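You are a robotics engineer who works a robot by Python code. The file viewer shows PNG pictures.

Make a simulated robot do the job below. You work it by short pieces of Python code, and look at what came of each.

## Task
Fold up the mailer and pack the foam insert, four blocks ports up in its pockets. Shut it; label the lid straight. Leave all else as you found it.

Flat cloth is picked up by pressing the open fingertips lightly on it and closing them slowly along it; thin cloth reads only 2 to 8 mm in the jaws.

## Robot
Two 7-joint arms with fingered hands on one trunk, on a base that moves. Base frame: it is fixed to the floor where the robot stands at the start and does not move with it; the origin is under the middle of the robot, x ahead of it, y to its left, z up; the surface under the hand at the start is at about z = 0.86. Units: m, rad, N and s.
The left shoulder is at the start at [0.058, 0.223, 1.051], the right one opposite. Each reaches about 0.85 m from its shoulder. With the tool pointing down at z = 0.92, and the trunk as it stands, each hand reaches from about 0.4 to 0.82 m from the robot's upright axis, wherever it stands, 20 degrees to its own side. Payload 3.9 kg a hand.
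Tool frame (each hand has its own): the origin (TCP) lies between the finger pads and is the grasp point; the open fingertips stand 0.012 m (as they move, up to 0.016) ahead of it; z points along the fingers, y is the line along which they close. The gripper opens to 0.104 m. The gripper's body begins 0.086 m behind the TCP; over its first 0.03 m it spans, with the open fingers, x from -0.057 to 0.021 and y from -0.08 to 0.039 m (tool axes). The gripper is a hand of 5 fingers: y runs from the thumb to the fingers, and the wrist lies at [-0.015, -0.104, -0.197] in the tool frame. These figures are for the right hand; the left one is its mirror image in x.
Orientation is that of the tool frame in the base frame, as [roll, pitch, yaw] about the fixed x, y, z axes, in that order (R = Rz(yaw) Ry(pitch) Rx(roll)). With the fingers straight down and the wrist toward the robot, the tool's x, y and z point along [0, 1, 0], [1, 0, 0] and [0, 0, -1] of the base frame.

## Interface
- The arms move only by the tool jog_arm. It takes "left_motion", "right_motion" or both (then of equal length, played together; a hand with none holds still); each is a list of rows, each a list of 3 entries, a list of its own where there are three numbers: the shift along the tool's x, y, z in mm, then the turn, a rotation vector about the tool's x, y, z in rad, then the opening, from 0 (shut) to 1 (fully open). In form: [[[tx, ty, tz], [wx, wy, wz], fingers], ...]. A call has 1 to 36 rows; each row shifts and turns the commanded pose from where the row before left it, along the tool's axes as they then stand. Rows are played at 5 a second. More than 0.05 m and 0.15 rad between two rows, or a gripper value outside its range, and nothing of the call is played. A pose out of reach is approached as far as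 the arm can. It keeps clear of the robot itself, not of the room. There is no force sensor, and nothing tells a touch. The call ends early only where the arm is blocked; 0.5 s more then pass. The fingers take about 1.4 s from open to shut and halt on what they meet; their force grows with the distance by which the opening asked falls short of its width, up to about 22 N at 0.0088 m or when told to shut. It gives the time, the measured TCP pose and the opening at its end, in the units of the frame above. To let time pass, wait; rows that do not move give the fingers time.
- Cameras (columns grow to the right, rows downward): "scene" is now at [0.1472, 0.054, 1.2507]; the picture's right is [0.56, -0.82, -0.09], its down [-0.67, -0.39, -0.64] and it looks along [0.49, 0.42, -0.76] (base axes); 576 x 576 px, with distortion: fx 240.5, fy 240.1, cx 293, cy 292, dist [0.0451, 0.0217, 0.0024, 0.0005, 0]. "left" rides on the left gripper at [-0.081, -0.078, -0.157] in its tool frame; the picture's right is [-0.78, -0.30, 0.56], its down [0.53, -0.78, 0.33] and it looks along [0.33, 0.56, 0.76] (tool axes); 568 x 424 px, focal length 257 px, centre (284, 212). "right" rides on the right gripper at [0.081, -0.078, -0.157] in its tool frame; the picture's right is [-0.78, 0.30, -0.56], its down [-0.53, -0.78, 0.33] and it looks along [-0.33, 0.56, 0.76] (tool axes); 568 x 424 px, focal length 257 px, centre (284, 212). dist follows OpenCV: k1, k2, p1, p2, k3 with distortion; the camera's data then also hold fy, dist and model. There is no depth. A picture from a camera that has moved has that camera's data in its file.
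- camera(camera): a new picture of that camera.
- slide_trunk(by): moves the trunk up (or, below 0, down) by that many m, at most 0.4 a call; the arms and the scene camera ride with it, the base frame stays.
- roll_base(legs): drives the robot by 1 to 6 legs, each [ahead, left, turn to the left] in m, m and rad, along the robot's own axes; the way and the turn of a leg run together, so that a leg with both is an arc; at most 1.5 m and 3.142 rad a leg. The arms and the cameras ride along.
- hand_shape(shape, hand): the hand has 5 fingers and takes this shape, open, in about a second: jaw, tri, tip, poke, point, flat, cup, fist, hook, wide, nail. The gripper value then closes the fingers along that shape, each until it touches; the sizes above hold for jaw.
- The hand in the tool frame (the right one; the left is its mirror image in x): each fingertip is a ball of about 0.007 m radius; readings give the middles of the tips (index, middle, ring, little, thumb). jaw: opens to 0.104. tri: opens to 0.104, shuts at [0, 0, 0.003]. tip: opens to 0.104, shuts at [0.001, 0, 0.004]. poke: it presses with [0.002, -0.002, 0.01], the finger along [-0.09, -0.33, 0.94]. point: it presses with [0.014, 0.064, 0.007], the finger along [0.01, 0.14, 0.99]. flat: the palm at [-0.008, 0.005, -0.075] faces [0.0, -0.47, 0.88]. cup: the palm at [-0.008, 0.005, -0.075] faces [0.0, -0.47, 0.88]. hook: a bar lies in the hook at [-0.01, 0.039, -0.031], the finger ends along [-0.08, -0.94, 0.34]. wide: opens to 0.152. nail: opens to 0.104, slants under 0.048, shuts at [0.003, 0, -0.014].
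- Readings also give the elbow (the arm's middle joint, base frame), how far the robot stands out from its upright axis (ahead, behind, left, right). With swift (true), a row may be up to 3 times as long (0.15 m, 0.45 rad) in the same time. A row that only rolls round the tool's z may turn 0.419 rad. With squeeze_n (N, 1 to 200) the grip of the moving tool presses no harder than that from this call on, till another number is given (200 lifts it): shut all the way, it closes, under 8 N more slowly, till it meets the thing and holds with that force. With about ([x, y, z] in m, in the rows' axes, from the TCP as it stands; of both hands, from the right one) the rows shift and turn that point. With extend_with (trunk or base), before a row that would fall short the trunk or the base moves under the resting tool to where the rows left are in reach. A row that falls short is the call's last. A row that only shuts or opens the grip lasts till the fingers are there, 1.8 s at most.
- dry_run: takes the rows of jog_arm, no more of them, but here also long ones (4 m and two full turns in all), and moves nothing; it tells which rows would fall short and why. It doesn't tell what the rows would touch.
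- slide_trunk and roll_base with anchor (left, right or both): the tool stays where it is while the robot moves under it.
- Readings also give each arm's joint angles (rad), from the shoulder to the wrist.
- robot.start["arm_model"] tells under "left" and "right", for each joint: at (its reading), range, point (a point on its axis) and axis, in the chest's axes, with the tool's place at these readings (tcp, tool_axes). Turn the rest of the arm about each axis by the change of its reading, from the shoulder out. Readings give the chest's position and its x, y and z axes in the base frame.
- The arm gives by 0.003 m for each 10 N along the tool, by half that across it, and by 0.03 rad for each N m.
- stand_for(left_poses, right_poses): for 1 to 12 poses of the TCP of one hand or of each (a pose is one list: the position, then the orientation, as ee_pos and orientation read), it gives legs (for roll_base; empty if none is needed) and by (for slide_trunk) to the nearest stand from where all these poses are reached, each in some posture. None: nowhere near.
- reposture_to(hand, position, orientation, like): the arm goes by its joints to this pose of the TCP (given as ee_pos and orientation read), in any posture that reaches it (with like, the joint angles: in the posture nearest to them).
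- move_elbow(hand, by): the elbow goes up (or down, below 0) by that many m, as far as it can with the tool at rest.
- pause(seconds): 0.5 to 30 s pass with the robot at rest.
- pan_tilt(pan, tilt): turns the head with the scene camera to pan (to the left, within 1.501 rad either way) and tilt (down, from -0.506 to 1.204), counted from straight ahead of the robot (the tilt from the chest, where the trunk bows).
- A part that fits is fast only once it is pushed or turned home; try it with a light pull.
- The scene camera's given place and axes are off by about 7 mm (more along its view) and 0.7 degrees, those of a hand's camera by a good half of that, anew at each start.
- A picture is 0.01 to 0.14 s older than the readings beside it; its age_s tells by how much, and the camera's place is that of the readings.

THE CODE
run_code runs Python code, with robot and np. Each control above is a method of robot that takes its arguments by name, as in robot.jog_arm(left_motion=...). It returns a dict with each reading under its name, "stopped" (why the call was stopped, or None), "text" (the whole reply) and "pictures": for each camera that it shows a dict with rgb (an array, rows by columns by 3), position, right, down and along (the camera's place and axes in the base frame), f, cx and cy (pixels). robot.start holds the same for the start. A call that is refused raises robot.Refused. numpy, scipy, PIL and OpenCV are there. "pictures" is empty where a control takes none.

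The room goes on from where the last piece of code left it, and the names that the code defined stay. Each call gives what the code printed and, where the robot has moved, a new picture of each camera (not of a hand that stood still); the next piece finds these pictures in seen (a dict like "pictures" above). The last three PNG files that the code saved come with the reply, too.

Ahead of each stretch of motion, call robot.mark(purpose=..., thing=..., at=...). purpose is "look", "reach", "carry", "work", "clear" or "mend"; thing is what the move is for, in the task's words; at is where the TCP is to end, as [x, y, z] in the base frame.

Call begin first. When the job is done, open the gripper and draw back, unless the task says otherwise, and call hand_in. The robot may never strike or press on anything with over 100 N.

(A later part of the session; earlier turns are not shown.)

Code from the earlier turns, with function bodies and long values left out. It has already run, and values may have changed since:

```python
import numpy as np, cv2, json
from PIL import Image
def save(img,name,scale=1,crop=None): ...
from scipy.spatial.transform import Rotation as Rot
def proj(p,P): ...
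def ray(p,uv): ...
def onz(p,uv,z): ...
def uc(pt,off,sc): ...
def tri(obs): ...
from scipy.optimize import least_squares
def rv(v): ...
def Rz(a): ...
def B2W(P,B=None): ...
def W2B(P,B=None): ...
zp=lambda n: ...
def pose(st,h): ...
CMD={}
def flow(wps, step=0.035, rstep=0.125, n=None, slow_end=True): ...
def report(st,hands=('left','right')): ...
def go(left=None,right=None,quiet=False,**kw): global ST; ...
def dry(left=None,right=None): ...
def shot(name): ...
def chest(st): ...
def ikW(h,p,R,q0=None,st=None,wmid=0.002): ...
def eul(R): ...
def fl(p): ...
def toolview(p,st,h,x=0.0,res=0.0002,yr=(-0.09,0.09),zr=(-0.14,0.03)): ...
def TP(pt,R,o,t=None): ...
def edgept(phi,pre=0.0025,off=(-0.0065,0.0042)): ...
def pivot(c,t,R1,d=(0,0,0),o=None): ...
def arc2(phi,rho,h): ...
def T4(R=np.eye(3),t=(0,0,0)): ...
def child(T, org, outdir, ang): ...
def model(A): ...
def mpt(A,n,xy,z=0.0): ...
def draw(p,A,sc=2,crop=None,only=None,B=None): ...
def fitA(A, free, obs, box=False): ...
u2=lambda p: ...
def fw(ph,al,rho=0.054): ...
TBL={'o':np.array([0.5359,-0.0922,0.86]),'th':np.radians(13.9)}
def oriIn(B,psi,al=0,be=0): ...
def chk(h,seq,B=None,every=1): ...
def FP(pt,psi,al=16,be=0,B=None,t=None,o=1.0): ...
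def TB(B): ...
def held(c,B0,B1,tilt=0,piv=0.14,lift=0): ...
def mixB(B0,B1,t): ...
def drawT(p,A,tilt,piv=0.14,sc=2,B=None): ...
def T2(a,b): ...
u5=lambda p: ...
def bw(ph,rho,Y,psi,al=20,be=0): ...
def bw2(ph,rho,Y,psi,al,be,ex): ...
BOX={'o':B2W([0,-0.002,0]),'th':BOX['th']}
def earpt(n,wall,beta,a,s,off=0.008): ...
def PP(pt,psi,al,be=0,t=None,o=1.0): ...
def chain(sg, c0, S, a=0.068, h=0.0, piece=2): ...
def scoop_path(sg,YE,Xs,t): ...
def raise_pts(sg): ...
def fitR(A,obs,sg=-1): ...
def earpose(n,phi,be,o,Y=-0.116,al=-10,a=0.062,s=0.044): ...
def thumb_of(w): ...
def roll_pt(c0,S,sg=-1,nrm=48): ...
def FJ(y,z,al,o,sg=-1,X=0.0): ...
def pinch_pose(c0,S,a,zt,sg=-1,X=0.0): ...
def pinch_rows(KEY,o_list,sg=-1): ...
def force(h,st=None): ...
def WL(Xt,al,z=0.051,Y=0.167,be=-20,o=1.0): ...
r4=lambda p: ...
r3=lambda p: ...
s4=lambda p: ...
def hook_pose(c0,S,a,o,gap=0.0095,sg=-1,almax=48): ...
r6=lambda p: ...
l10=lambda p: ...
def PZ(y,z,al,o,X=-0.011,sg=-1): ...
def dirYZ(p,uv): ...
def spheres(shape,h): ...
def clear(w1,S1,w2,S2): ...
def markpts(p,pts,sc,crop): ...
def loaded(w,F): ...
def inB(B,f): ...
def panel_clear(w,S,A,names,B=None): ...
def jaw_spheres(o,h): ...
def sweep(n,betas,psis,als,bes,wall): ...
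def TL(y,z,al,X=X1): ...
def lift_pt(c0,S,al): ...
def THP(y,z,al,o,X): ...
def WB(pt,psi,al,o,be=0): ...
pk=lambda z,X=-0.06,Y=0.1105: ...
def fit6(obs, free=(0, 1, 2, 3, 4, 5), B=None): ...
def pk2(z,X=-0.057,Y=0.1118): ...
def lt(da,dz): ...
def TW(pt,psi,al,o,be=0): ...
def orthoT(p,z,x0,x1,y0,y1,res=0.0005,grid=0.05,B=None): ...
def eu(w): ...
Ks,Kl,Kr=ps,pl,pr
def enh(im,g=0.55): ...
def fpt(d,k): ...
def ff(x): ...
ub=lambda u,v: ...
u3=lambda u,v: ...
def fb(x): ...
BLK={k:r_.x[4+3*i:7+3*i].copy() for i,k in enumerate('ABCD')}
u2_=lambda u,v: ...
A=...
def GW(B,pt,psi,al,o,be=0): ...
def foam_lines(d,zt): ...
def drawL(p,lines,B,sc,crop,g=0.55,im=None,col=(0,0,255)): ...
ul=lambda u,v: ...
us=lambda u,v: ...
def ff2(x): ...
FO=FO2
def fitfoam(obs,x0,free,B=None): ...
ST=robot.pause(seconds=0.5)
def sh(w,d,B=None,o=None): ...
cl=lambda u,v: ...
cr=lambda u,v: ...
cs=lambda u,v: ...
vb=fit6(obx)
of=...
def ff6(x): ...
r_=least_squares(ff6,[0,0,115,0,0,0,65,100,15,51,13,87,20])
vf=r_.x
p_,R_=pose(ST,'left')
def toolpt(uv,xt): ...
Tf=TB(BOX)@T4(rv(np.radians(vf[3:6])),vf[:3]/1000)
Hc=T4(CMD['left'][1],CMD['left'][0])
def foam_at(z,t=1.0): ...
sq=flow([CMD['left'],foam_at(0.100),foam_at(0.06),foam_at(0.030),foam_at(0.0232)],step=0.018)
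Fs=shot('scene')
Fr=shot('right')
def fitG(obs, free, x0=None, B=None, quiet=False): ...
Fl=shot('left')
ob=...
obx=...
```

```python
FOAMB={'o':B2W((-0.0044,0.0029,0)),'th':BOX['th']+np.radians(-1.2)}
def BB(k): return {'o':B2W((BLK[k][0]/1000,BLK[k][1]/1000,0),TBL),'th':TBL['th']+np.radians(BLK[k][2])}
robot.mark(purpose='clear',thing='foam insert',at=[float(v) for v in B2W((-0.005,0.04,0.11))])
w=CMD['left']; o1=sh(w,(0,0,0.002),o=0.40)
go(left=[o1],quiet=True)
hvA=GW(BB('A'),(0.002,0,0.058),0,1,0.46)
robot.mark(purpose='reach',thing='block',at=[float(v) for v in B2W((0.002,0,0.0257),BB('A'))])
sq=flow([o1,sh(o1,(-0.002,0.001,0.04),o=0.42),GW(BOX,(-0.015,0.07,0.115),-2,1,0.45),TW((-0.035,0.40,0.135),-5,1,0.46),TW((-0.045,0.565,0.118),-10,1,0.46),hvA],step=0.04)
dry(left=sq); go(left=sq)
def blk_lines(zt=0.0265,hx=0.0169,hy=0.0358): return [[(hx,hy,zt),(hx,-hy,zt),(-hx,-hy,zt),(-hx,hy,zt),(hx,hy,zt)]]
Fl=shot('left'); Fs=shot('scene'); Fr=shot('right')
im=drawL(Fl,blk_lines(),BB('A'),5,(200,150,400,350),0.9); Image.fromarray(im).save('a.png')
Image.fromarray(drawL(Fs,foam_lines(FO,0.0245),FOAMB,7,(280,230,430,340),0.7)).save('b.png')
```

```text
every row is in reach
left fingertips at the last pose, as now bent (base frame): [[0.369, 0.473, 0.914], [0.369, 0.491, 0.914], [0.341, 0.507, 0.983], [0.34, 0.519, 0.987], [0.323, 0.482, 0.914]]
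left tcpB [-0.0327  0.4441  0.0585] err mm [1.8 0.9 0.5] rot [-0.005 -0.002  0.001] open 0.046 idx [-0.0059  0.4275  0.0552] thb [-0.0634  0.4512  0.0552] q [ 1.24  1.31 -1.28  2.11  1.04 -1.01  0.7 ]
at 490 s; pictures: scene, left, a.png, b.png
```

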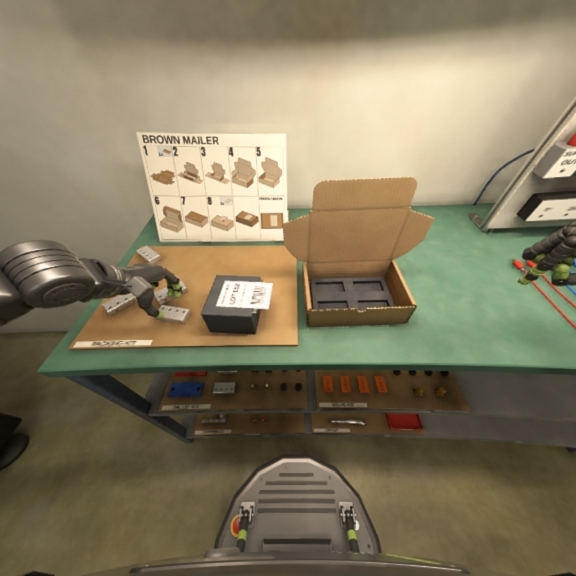

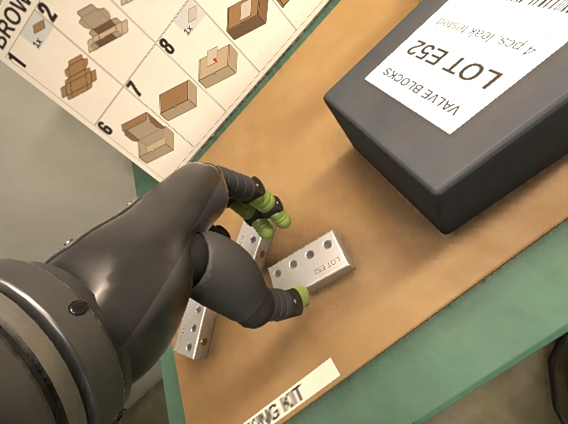

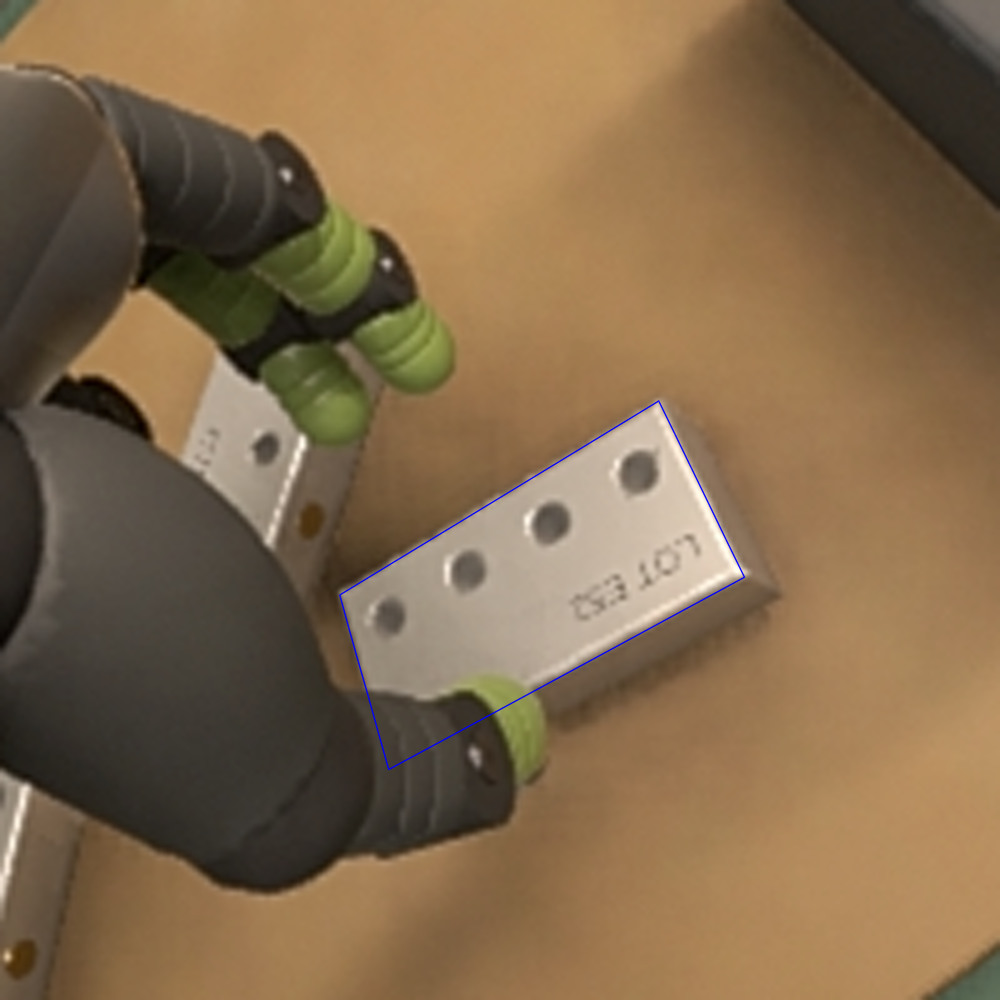

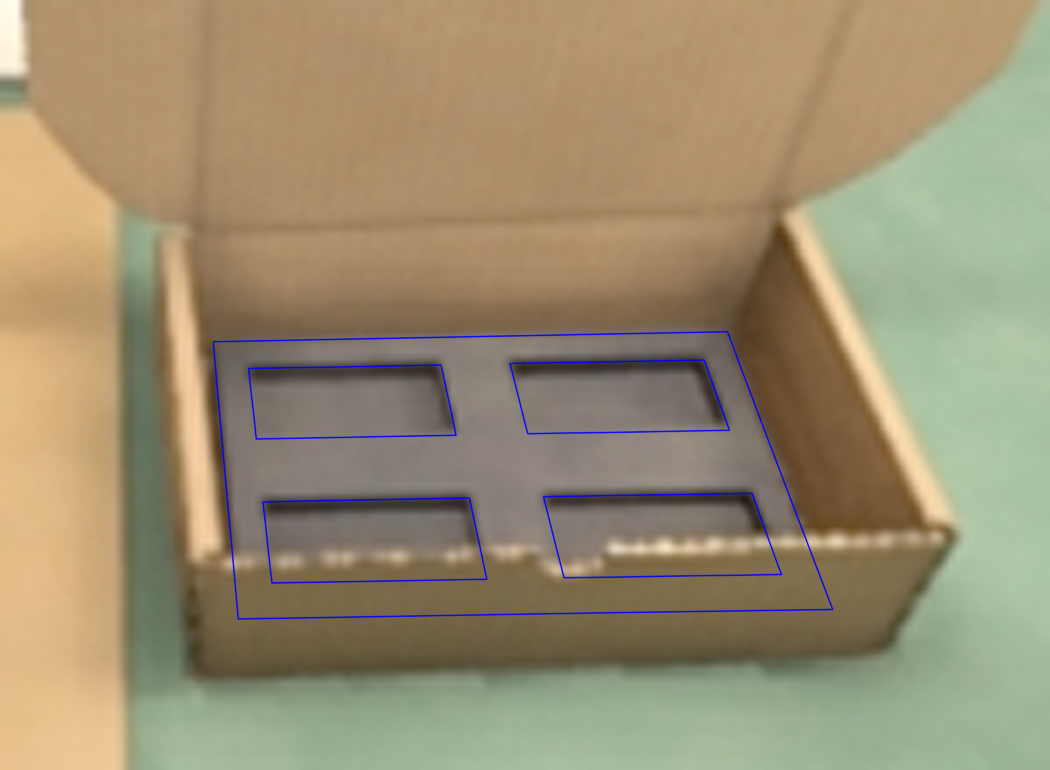

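```python
c5=lambda u,v:np.array(uc((u,v),(200,150),5))
HOLES=[]
for a,b in [((637,470),(863,239)),((548,523),(780,304)),((465,570),(700,368)),((386,618),(619,429)),((745,577),(1020,322)),((781,594),(1037,345))]:
    X_,e=tri([(Fl,c5(*a)),(Kl,np.array(ub(*b)))]); print(W2B(X_,BB('A')),e)
for a in [(637,470),(548,523),(465,570),(386,618)]: print(W2B(onz(Fl,c5(*a),0.86+0.0265),BB('A')))
c_=W2B(Fl['position'],BB('A')); d=ray(Fl,c5(781,594))[0]@Rz(BB('A')['th']); print(c_+d*(-0.0169-c_[0])/d[0], c_+d*(-0.0358-c_[1])/d[1])
```

```text
[ 0.0073 -0.0272  0.0268] [array([-0. ,  0.5]), array([-0.1, -0.4])]
[ 0.0069 -0.0092  0.0277] [array([0. , 0.3]), array([-0.1, -0.2])]
[0.0069 0.0085 0.0282] [array([0. , 0.5]), array([-0.1, -0.4])]
[0.0072 0.0269 0.0278] [array([0. , 0.1]), array([-0. , -0.1])]
[-0.017  -0.0361  0.0268] [array([-0. , -0.2]), array([0.1, 0.2])]
[-0.0166 -0.0357  0.0091] [array([0. , 0.4]), array([-0.1, -0.3])]
[[ 0.0078 -0.0273  0.0265]]
[[ 0.0078 -0.0088  0.0265]]
[[0.0081 0.0092 0.0265]]
[[0.0079 0.0275 0.0265]]
[-0.0169 -0.0362  0.0108] [-0.0163 -0.0358  0.009 ]
at 490 s; pictures: none, as the robot has not moved
```

```python
def pick(k,dx=0.0005,dy=-0.001,z=0.0262,al=1):
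    g=GW(BB(k),(dx,dy,z),0,al,0.42)
    go(left=flow([CMD['left'],sh(g,(0,0,0.010)),g],step=0.016),quiet=True)
    g=[g[0],g[1],0.0]; go(left=[g,g,g],squeeze_n=10)
    print(np.round(np.array(ST['left_fingertips'])[[0,1,4]],4)); return g
g=pick('A')
def pk_pose(sx,sy,z,al,dx=0.0,dy=0.0): return GW(FOAMB,(sx*0.033+0.0005+dx,sy*0.0502-0.001+dy,z),0,al,0.0)
hv=pk_pose(-1,-1,0.052,-7,0.002)
sq=flow([g,sh(g,(0,0,0.02)),TW((-0.042,0.585,0.10),-9,0,0),TW((-0.035,0.50,0.135),-6,-1,0),TW((-0.028,0.30,0.135),-1,-3,0),pk_pose(-1,-1,0.11,-6,0.008,0.012),hv],step=0.036)
dry(left=sq)
Fl=shot('left'); save(Fl['rgb'],'a.png',5,(200,150,400,350))
```

```text
left tcpB [-0.0356  0.4432  0.0262] err mm [0.7 0.7 0. ] rot [-0.005 -0.002  0.001] open 0.0285 idx [-0.0187  0.4293  0.022 ] thb [-0.0584  0.4485  0.0233] q [ 1.17  1.3  -1.31  2.1   0.95 -0.95  0.74]
[[-0.0094  0.0196  0.0046]
 [ 0.009   0.0218  0.004 ]
 [-0.0003 -0.0235  0.0024]]
every row is in reach
left fingertips at the last pose, as now bent (base frame): [[0.502, 0.005, 0.907], [0.498, 0.023, 0.906], [0.475, 0.034, 0.973], [0.472, 0.044, 0.979], [0.457, 0.003, 0.913]]
at 493 s; pictures: scene, left, a.png
```

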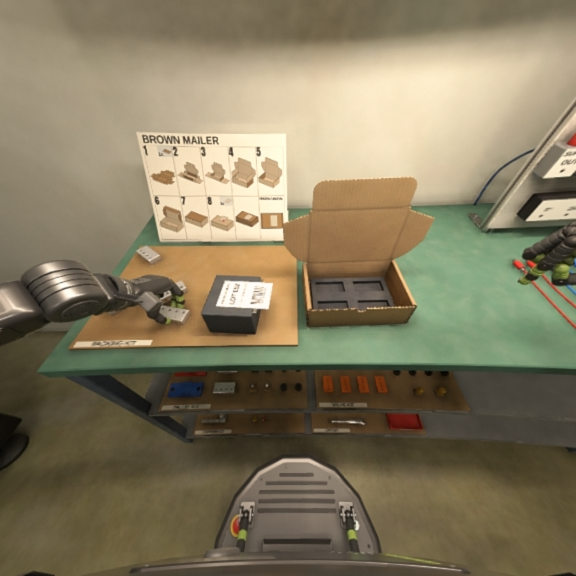

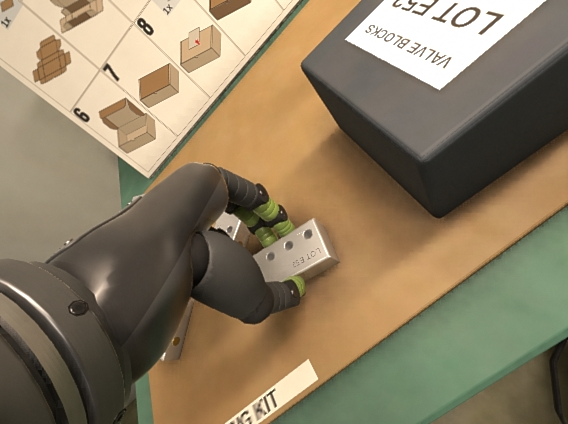

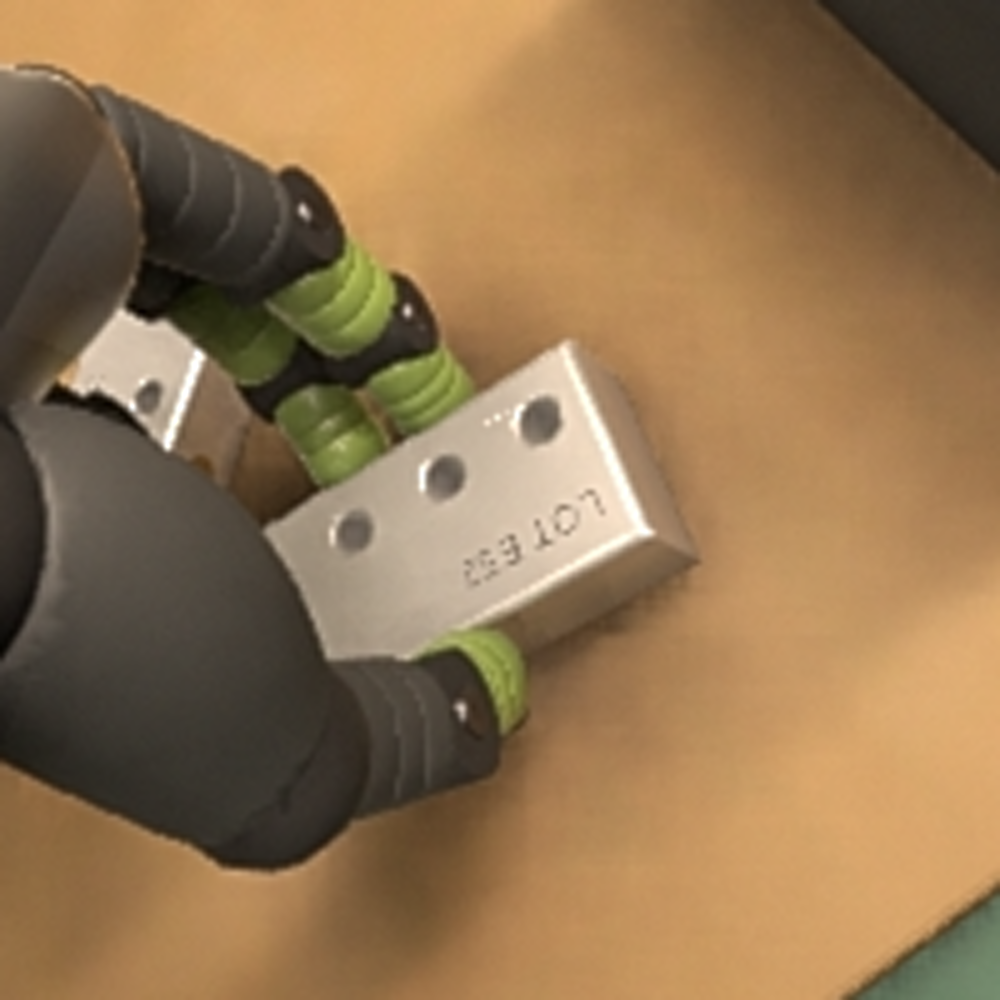

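```python
HX,HY,HB=0.0169,0.0358,0.0175
def blk_obs(p,c,holes,hs,corners):
    o=[(p,(hs*0.0076,y,0),c(*uv)) for y,uv in zip((-0.0272,-0.0091,0.0091,0.0272),holes) if uv is not None]
    return o+[(p,(k[0]*HX,k[1]*HY,-k[2]*HB),c(*uv)) for k,uv in corners]
ob=blk_obs(Fl,c5,[(539,418),(444,475),(353,530)],1,[((1,-1,0),(570,339)),((-1,-1,0),(650,531)),((-1,-1,1),(698,560))])
v=fitG(ob,(0,1,2,5),[0,0,27,0,0,0],BB('A'))
def inhand(v,B):
    p_,R_=pose(ST,'left'); return np.linalg.inv(T4(R_,p_))@TB(B)@T4(rv(np.radians(v[3:6])),v[:3]/1000)
G=inhand(v,BB('A')); print(np.round(G,4))
def place_pose(G,sx,sy,zb,al,dx=0,dy=0,FBm=None,o=0.0):
    # block's bottom centre zb over the foam's top, tilted by al (front edge low for al>0)
    M=TB(FBm or FOAMB)@T4(t=(sx*0.033+dx,sy*0.0502+dy,ZF+zb))@T4(rv([0,-np.radians(al),0]))@T4(t=(0,0,HB))@np.linalg.inv(G); return [M[:3,3],M[:3,:3],o]
ZF=0.0245
hv=place_pose(G,-1,-1,0.012,-8,0.001)
print(W2B(hv[0]),Rz(BOX['th']).T@hv[1][:,2])
sq=flow([g,sh(g,(0,0,0.02)),TW((-0.042,0.585,0.10),-9,0,0),TW((-0.035,0.50,0.135),-6,-1,0),TW((-0.028,0.30,0.135),0,-3,0),place_pose(G,-1,-1,0.07,-7,0.008,0.012),hv],step=0.036)
dry(left=sq)
robot.mark(purpose='carry',thing='block',at=[float(v) for v in place_pose(G,-1,-1,-0.004,-8)[0]])
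go(left=sq)
print(np.round(np.array(ST['left_fingertips'])[[0,1,4]],4))
Fl=shot('left'); Fs=shot('scene'); Fr=shot('right')
Image.fromarray(drawL(Fl,foam_lines(FO,ZF),FOAMB,5,(200,150,400,350),0.7)).save('a.png'); save(enh(Fr['rgb'],0.7),'c.png',7,(140,90,290,240))
```

```text
t mm, rot deg [ 0.4 -0.7 26.2  0.   0.  -1. ] res [ 0.2 -0.2  0.1 -0.1  0.3 -0.2 -0.8 -0.1 -0.1  0.5  0.3 -0.1]
[[-0.018   0.9998 -0.004  -0.0005]
 [ 0.9996  0.0181  0.0206 -0.0006]
 [ 0.0207 -0.0036 -0.9998  0.    ]
 [ 0.      0.      0.      1.    ]]
[-0.0344 -0.0461  0.0538] [-0.1187 -0.0011 -0.9929]
every row is in reach
left fingertips at the last pose, as now bent (base frame): [[0.503, 0.008, 0.908], [0.499, 0.025, 0.908], [0.475, 0.036, 0.975], [0.471, 0.046, 0.981], [0.458, 0.005, 0.915]]
left tcpB [-0.0336 -0.0431  0.0559] err mm [0.8 3.  2.1] rot [-0.005 -0.004  0.001] open 0.0265 idx [-0.0147 -0.0526  0.0491] thb [-0.0572 -0.0434  0.0562] q [ 1.54 -0.24 -1.57  1.22  0.96 -1.52  1.52]
[[-0.0094  0.0196  0.0046]
 [ 0.0093  0.02    0.0036]
 [-0.0003 -0.0235  0.0024]]
at 498 s; pictures: scene, left, a.png, c.png
```

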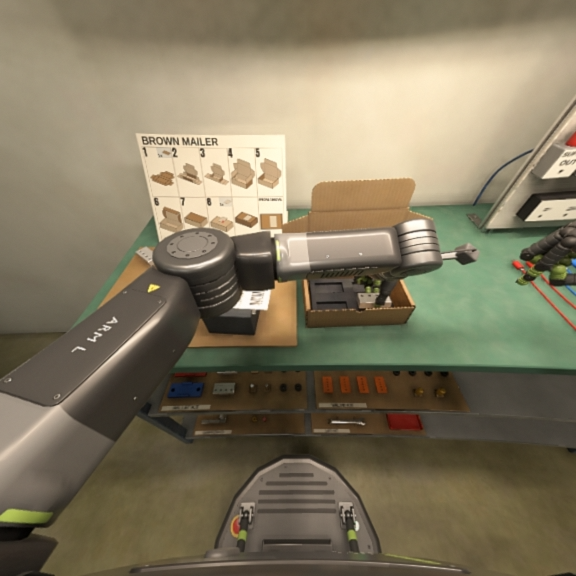

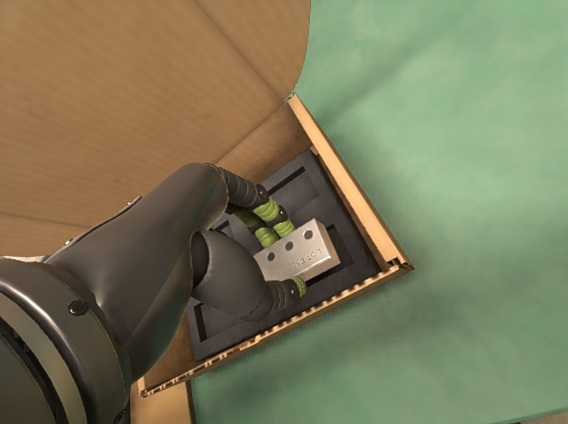

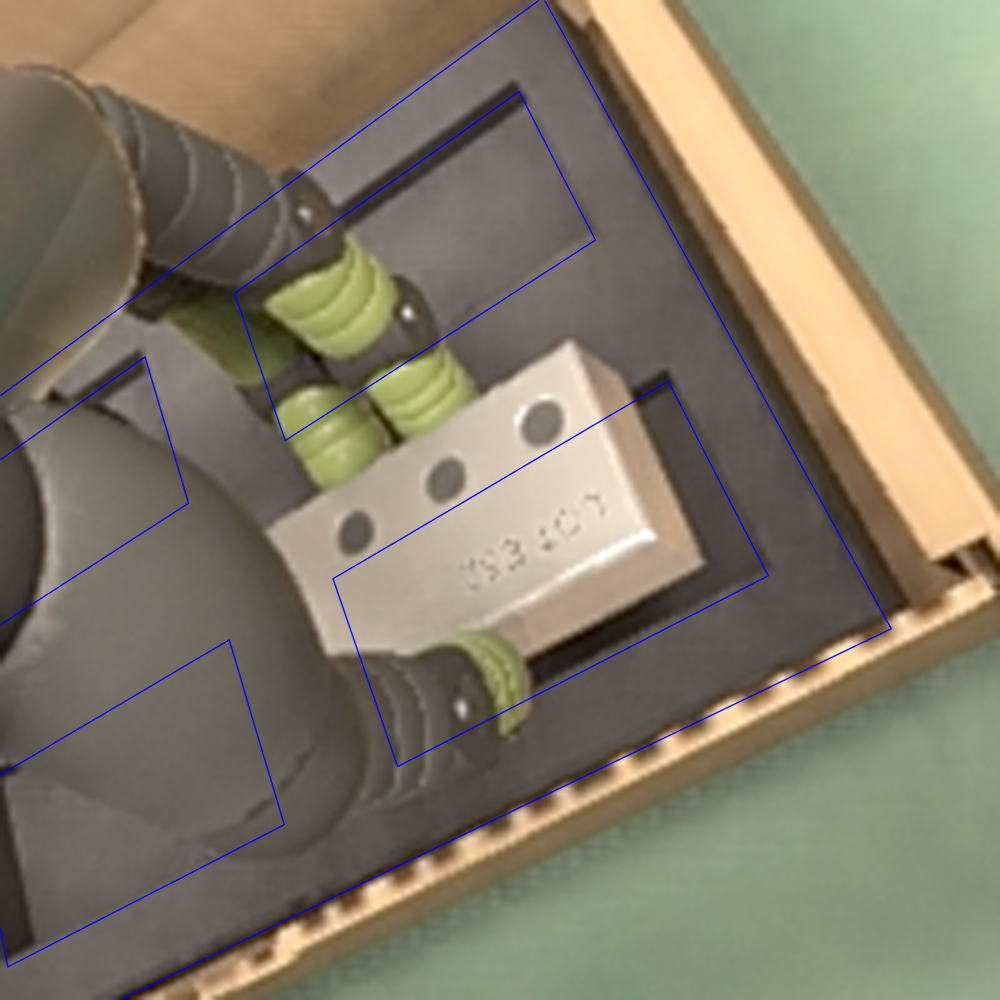

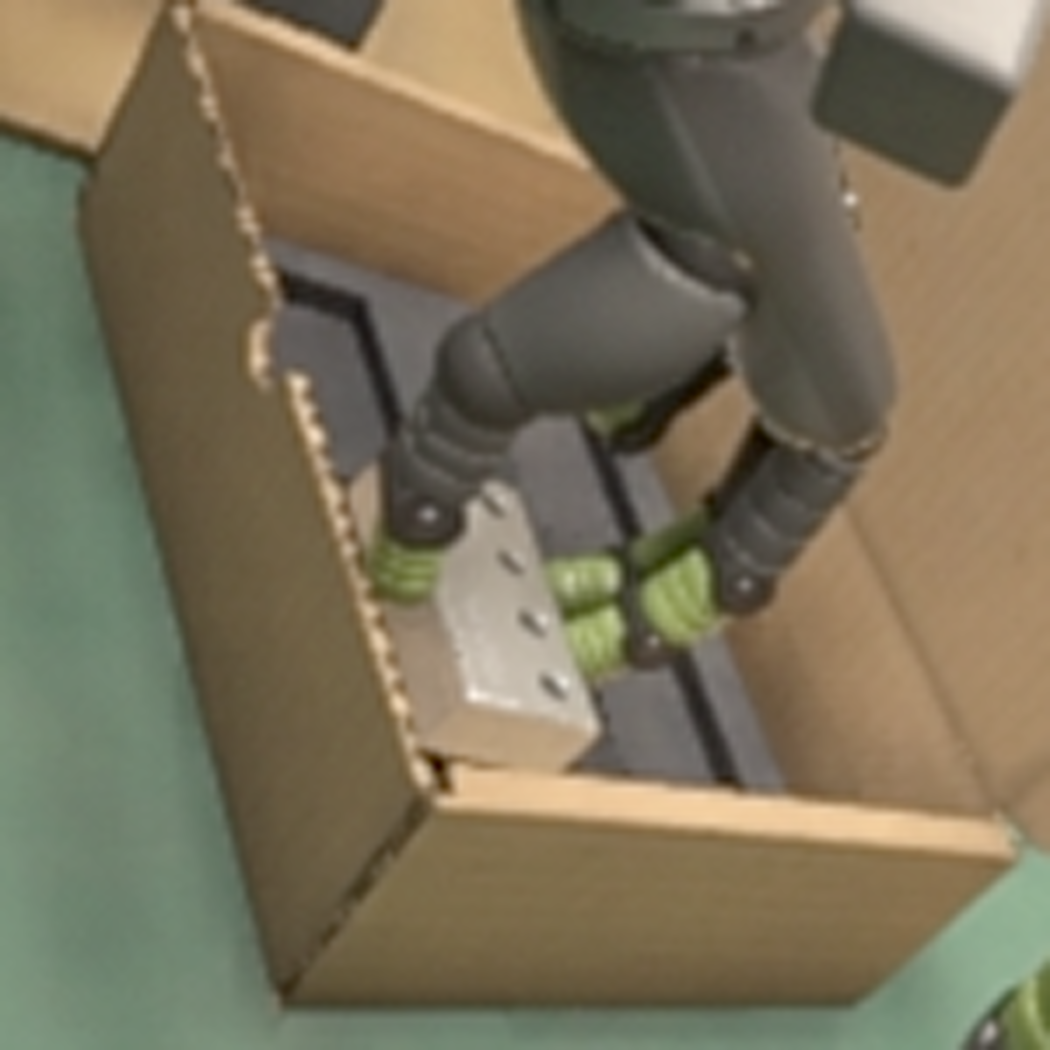

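```python
def avgshot(name,n=4):
    ps_=[shot(name) for i in range(n)]; p=ps_[-1]; p['rgbf']=np.mean([q['rgb'].astype(float) for q in ps_],axis=0); return p
def dark(p,lo=10,hi=130): return np.clip((p.get('rgbf',p['rgb'])-lo)*255./(hi-lo),0,255).astype(np.uint8)
Fl=avgshot('left'); save(dark(Fl),'a.png',5,(190,140,400,370))
```

```text
at 498 s; pictures: a.png
```

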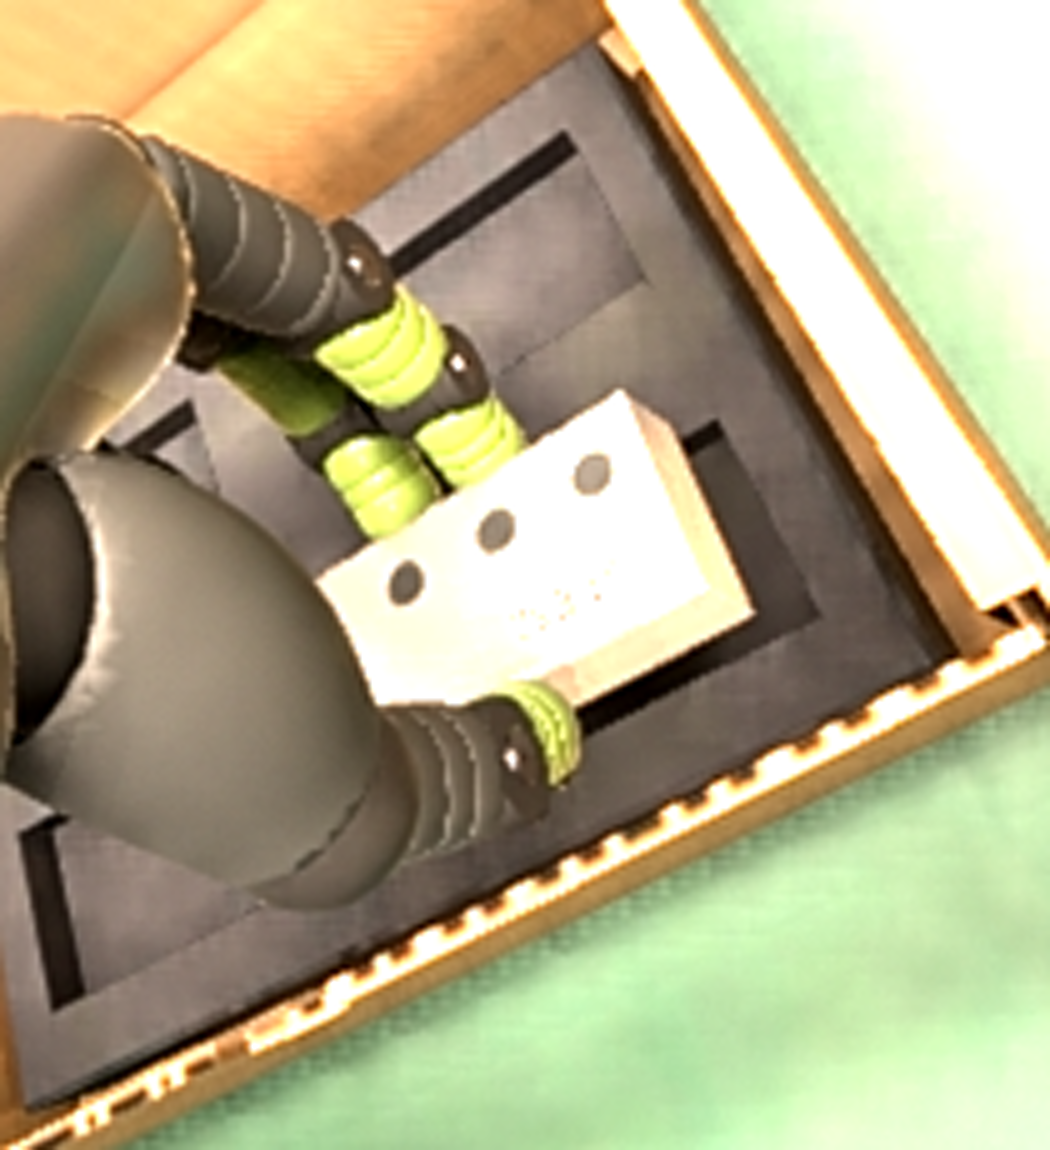

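```python
c6=lambda u,v:np.array(uc((u,v),(190,140),5))
of=[(Fl,fpt(FO,k),c6(*uv)) for k,uv in[((1,-1,1,1,0),(567,129)),((1,-1,0,1,0),(648,279)),((-1,-1,0,1,0),(718,418)),((-1,-1,1,1,0),(823,613)),((1,1,1,0,0),(190,401)),((-1,1,1,1,0),(55,1011)),((-1,1,0,1,0),(18,831)),((-1,1,2,2,0),(24,1108)),((1,-1,2,2,0),(595,38))]]
vf=fitG(of,(0,1,2,5),[0,0,24.5,0,0,0],FOAMB)
vf2=fitG(of,(0,1,2,3,4,5),[0,0,24.5,0,0,0],FOAMB)
def blockB(G,B):
    p_,R_=pose(ST,'left'); M=np.linalg.inv(TB(B))@T4(R_,p_)@G; return np.r_[M[:3,3]*1000,np.degrees(Rot.from_matrix(M[:3,:3]).as_rotvec())]
vb0=blockB(G,FOAMB); print('predicted',np.round(vb0,1))
ob=blk_obs(Fl,c5,[(541,423),(446,480),(355,533)],1,[((1,-1,0),(571,340)),((-1,-1,0),(654,535)),((-1,-1,1),(704,563))])
vb1=fitG(ob,(0,1,5),vb0,FOAMB); vb2=fitG(ob,(0,1,2,3,4,5),vb0,FOAMB)
cr7=lambda u,v:np.array(uc((u,v),(140,90),7))
obr=blk_obs(Fr,cr7,[(555,686),(532,623),(510,562),(490,503)],1,[((1,-1,0),(599,723)),((-1,-1,0),(468,696))])
vb3=fitG(ob+obr,(0,1,2,3,4,5),vb0,FOAMB)
```

```text
t mm, rot deg [ 1.  -1.5 26.2  0.   0.  -0.1] res [ 0.4  0.1 -0.5 -0.2  0.2  0.3 -0.7  0.4  0.6 -0.8 -0.2 -0.2  0.5  0.3  0.3  0.6 -0.4 -0.7]
t mm, rot deg [ 1.5 -1.2 25.5  0.8 -0.6  0.1] res [ 0.4  0.4 -0.3 -0.   0.4  0.3 -0.3 -0.1  0.2 -0.8 -0.2 -0.3  0.1  0.3  0.2  0.5 -0.4 -0.2]
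predicted [-28.8 -47.2  56.   -0.3   7.7   0. ]
t mm, rot deg [-29.4 -47.2  56.   -0.3   7.7   0.3] res [ 0.3 -0.5  0.2 -0.3  0.4  0.2 -0.5  0.3 -0.1  0.3 -0.1 -0.1]
t mm, rot deg [-29.7 -47.5  57.1   0.4   8.5   0.6] res [ 0.4 -0.6  0.1 -0.3  0.   0.2 -0.4  0.3  0.   0.2 -0.1  0.2]
t mm, rot deg [-29.5 -46.9  55.5   0.1   7.    0.6] res [ 0.3 -0.2  0.2  0.1  0.3  0.5 -0.7  0.7  0.1  0.6 -0.2 -0.1  0.4  0.4  0.4  0.2  0.5  0.   0.4 -0.   0.5  0.8  0.6 -0. ]
at 498 s; pictures: none, as the robot has not moved
```

```python
def nudge(w,d,yaw=0,B=None,piv=None,o=None):
    B=B or FOAMB; R=Rz(np.radians(yaw)); c=w[0] if piv is None else piv
    return [c+R@(w[0]-c)+Rz(B['th'])@np.array(d,float)/1000,R@w[1],w[2] if o is None else o]
w=CMD['left']; w1=nudge(w,(-0.3,-4.4,-5),-0.4); w2=nudge(w,(-0.3,-4.4,-9),-0.4)
go(left=[w1,w2])
Fl=avgshot('left'); Fr=shot('right'); save(dark(Fl,10,170),'a.png',8,(260,190,380,320)); save(enh(Fr['rgb'],0.7),'c.png',10,(170,140,270,230))
```

```text
left tcpB [-0.0336 -0.0491  0.0451] err mm [1.2 1.5 0.3] rot [-0.003 -0.001  0.002] open 0.0266 idx [-0.0148 -0.0586  0.0383] thb [-0.0572 -0.0492  0.0455] q [ 1.53 -0.26 -1.59  1.19  0.95 -1.5   1.52]
at 499 s; pictures: scene, left, a.png, c.png
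```

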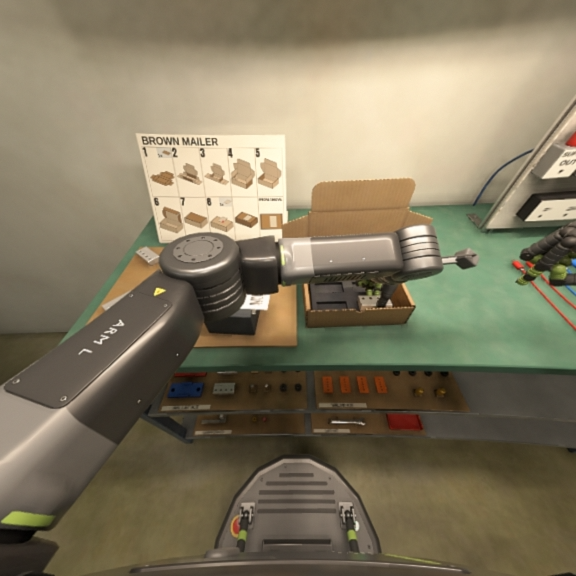

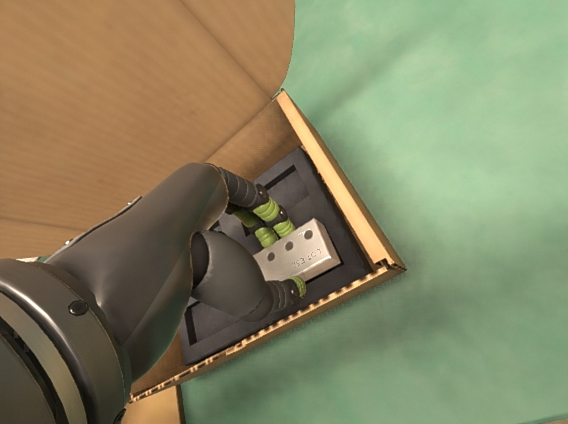

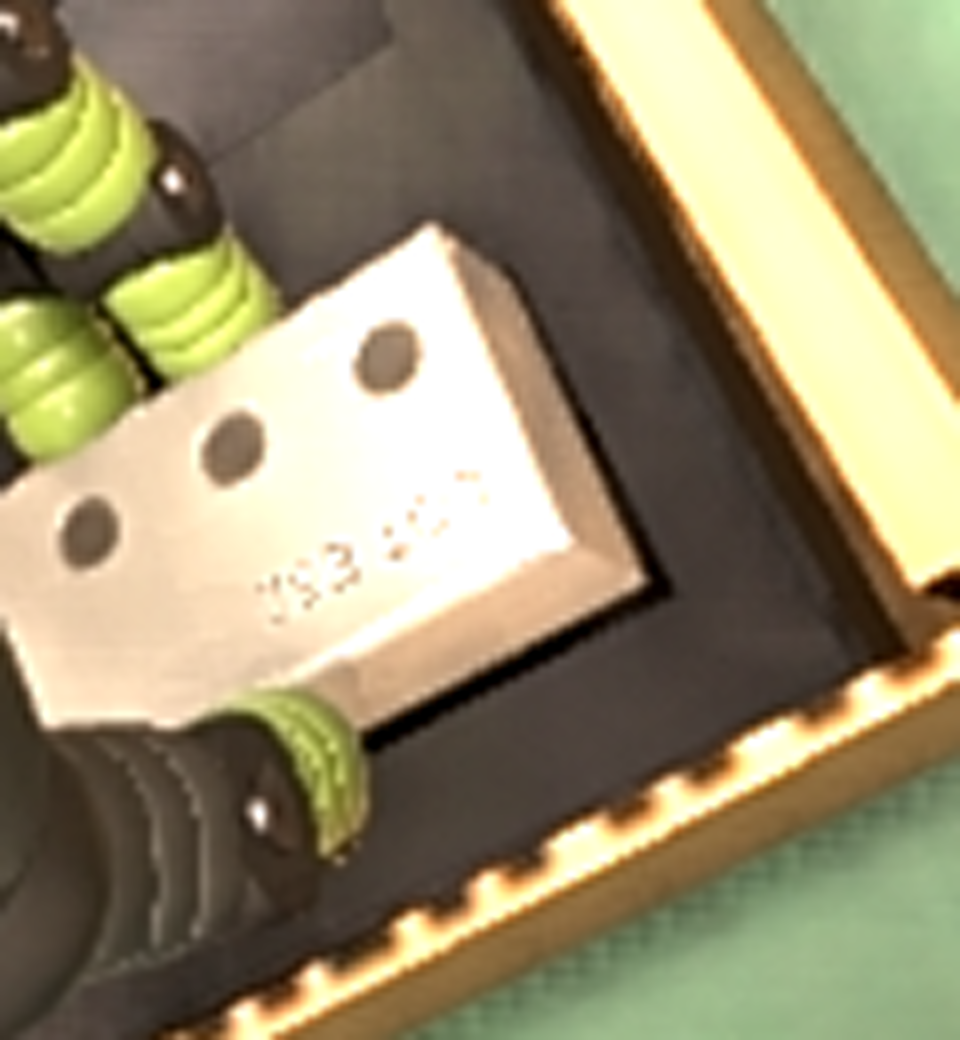

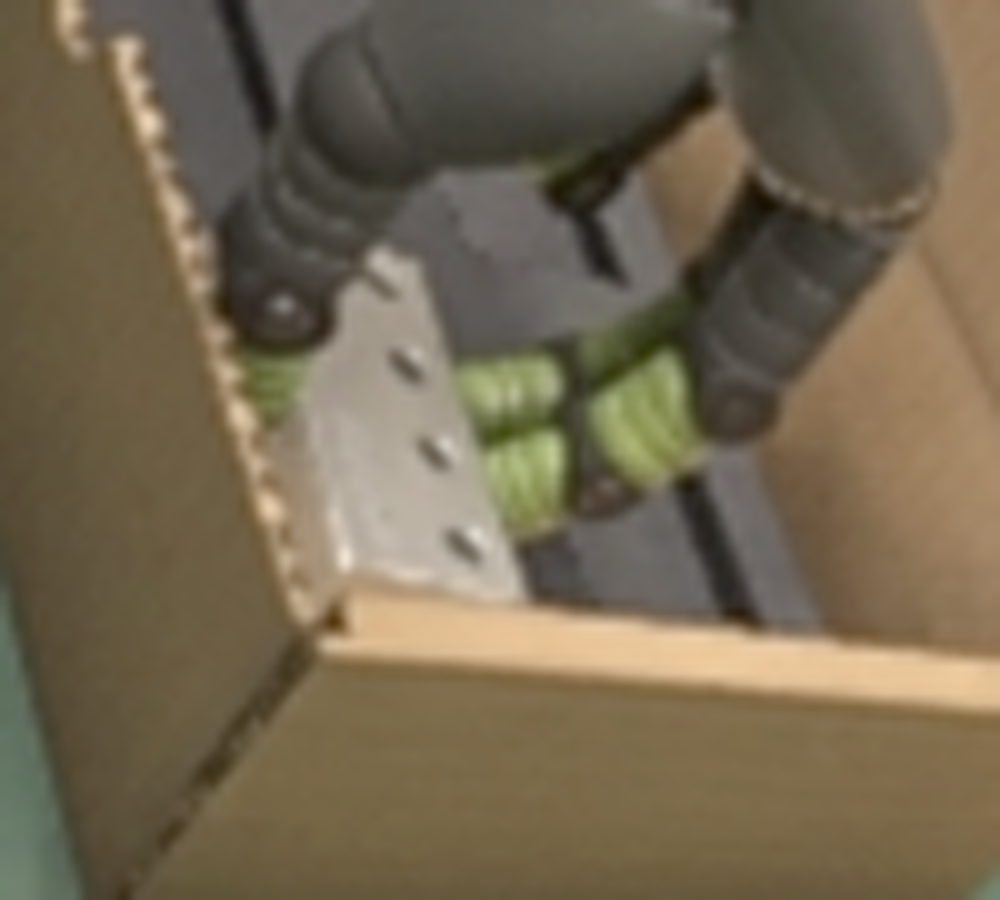

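```python
w=CMD['left']; go(left=[nudge(w,(0,1.1,-0.3)),nudge(w,(0,1.1,-3)),nudge(w,(0.2,1.1,-5.8))])
print(np.round(np.array(ST['left_fingertips'])[[0,1,4]],4))
Fl=avgshot('left'); Fr=shot('right'); save(dark(Fl,10,170),'a.png',8,(260,190,380,320)); save(enh(Fr['rgb'],0.7),'c.png',10,(170,140,270,230))
```

```text
left tcpB [-0.034  -0.0479  0.0404] err mm [0.5 1.5 1.4] rot [-0.003 -0.001  0.002] open 0.0262 idx [-0.0152 -0.0575  0.0336] thb [-0.0576 -0.048   0.0408] q [ 1.52 -0.26 -1.59  1.19  0.94 -1.49  1.52]
[[-0.0094  0.0196  0.0046]
 [ 0.0092  0.0213  0.0031]
 [-0.0003 -0.0235  0.0024]]
at 499 s; pictures: scene, left, a.png, c.png
```

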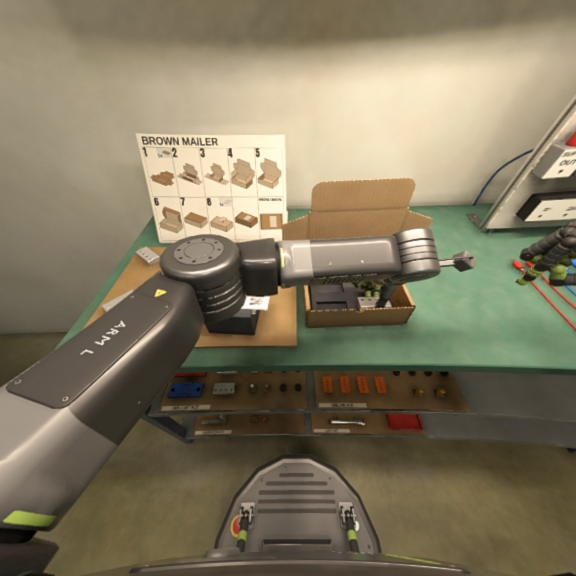

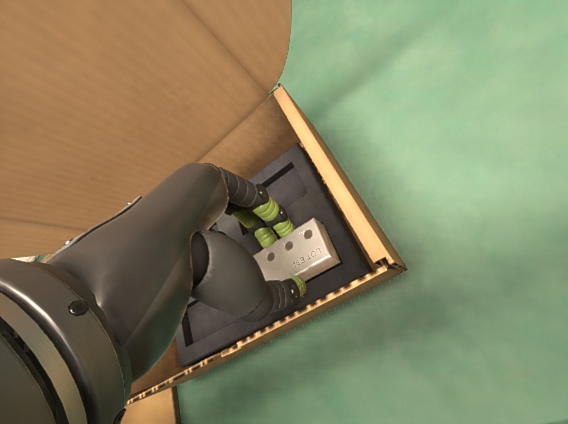

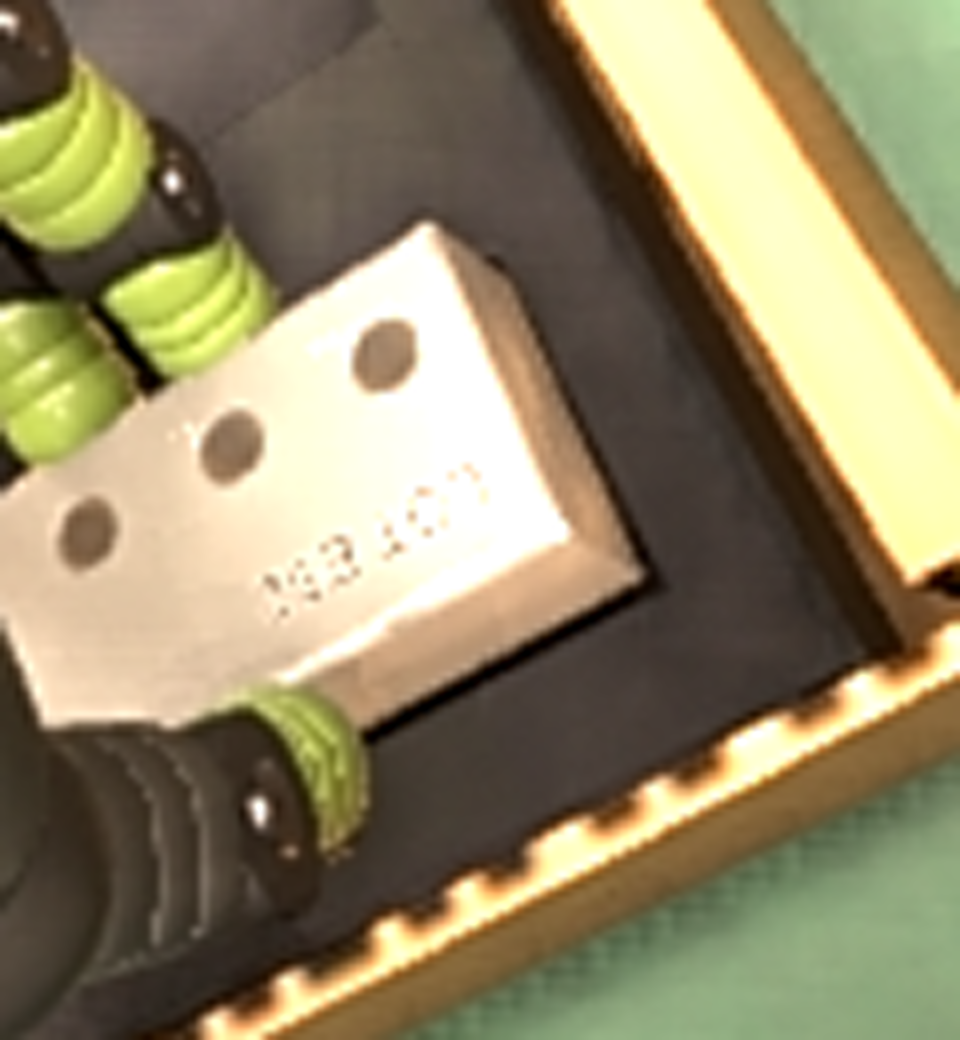

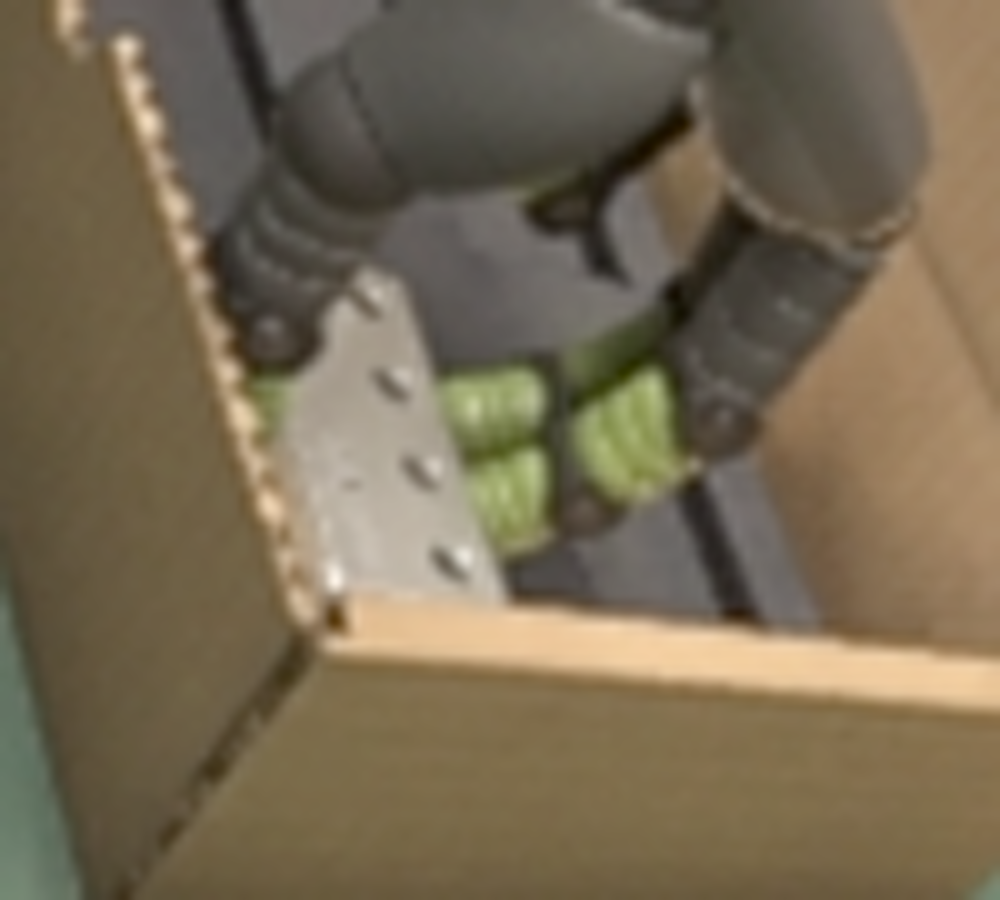

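```python
def tilt(w,da,t,o=None,d=(0,0,0)):
    # raise the finger side by da degrees about the tool point t
    c=w[0]+w[1]@np.array(t); R=Rz(FOAMB['th'])@rv([0,-np.radians(da),0])@Rz(FOAMB['th']).T@w[1]
    return [c-R@np.array(t)+Rz(FOAMB['th'])@np.array(d)/1000,R,w[2] if o is None else o]
w=CMD['left']; w1=tilt(w,3,(0,0.02,0.004),d=(0,0,-0.3)); w2=[w1[0],w1[1],0.37]
robot.mark(purpose='clear',thing='block',at=[float(v) for v in w1[0]+[0,0,0.07]])
go(left=[w1,w2,nudge(w2,(1,0,4))])
print(np.round(np.array(ST['left_fingertips'])[[0,1,4]],4))
Fl=avgshot('left'); Fr=shot('right'); save(dark(Fl,10,170),'a.png',8,(260,190,380,320)); save(enh(Fr['rgb'],0.7),'c.png',10,(170,140,270,230))
```

```text
left tcpB [-0.0325 -0.0468  0.043 ] err mm [1.4 2.6 1.3] rot [0.    0.003 0.002] open 0.041 idx [-0.0055 -0.0555  0.0369] thb [-0.0629 -0.0477  0.0421] q [ 1.52 -0.26 -1.61  1.23  0.91 -1.5   1.55]
[[-0.0085  0.0274  0.0042]
 [ 0.008   0.0257  0.0043]
 [-0.0011 -0.0303  0.003 ]]
at 501 s; pictures: scene, left, a.png, c.png
```

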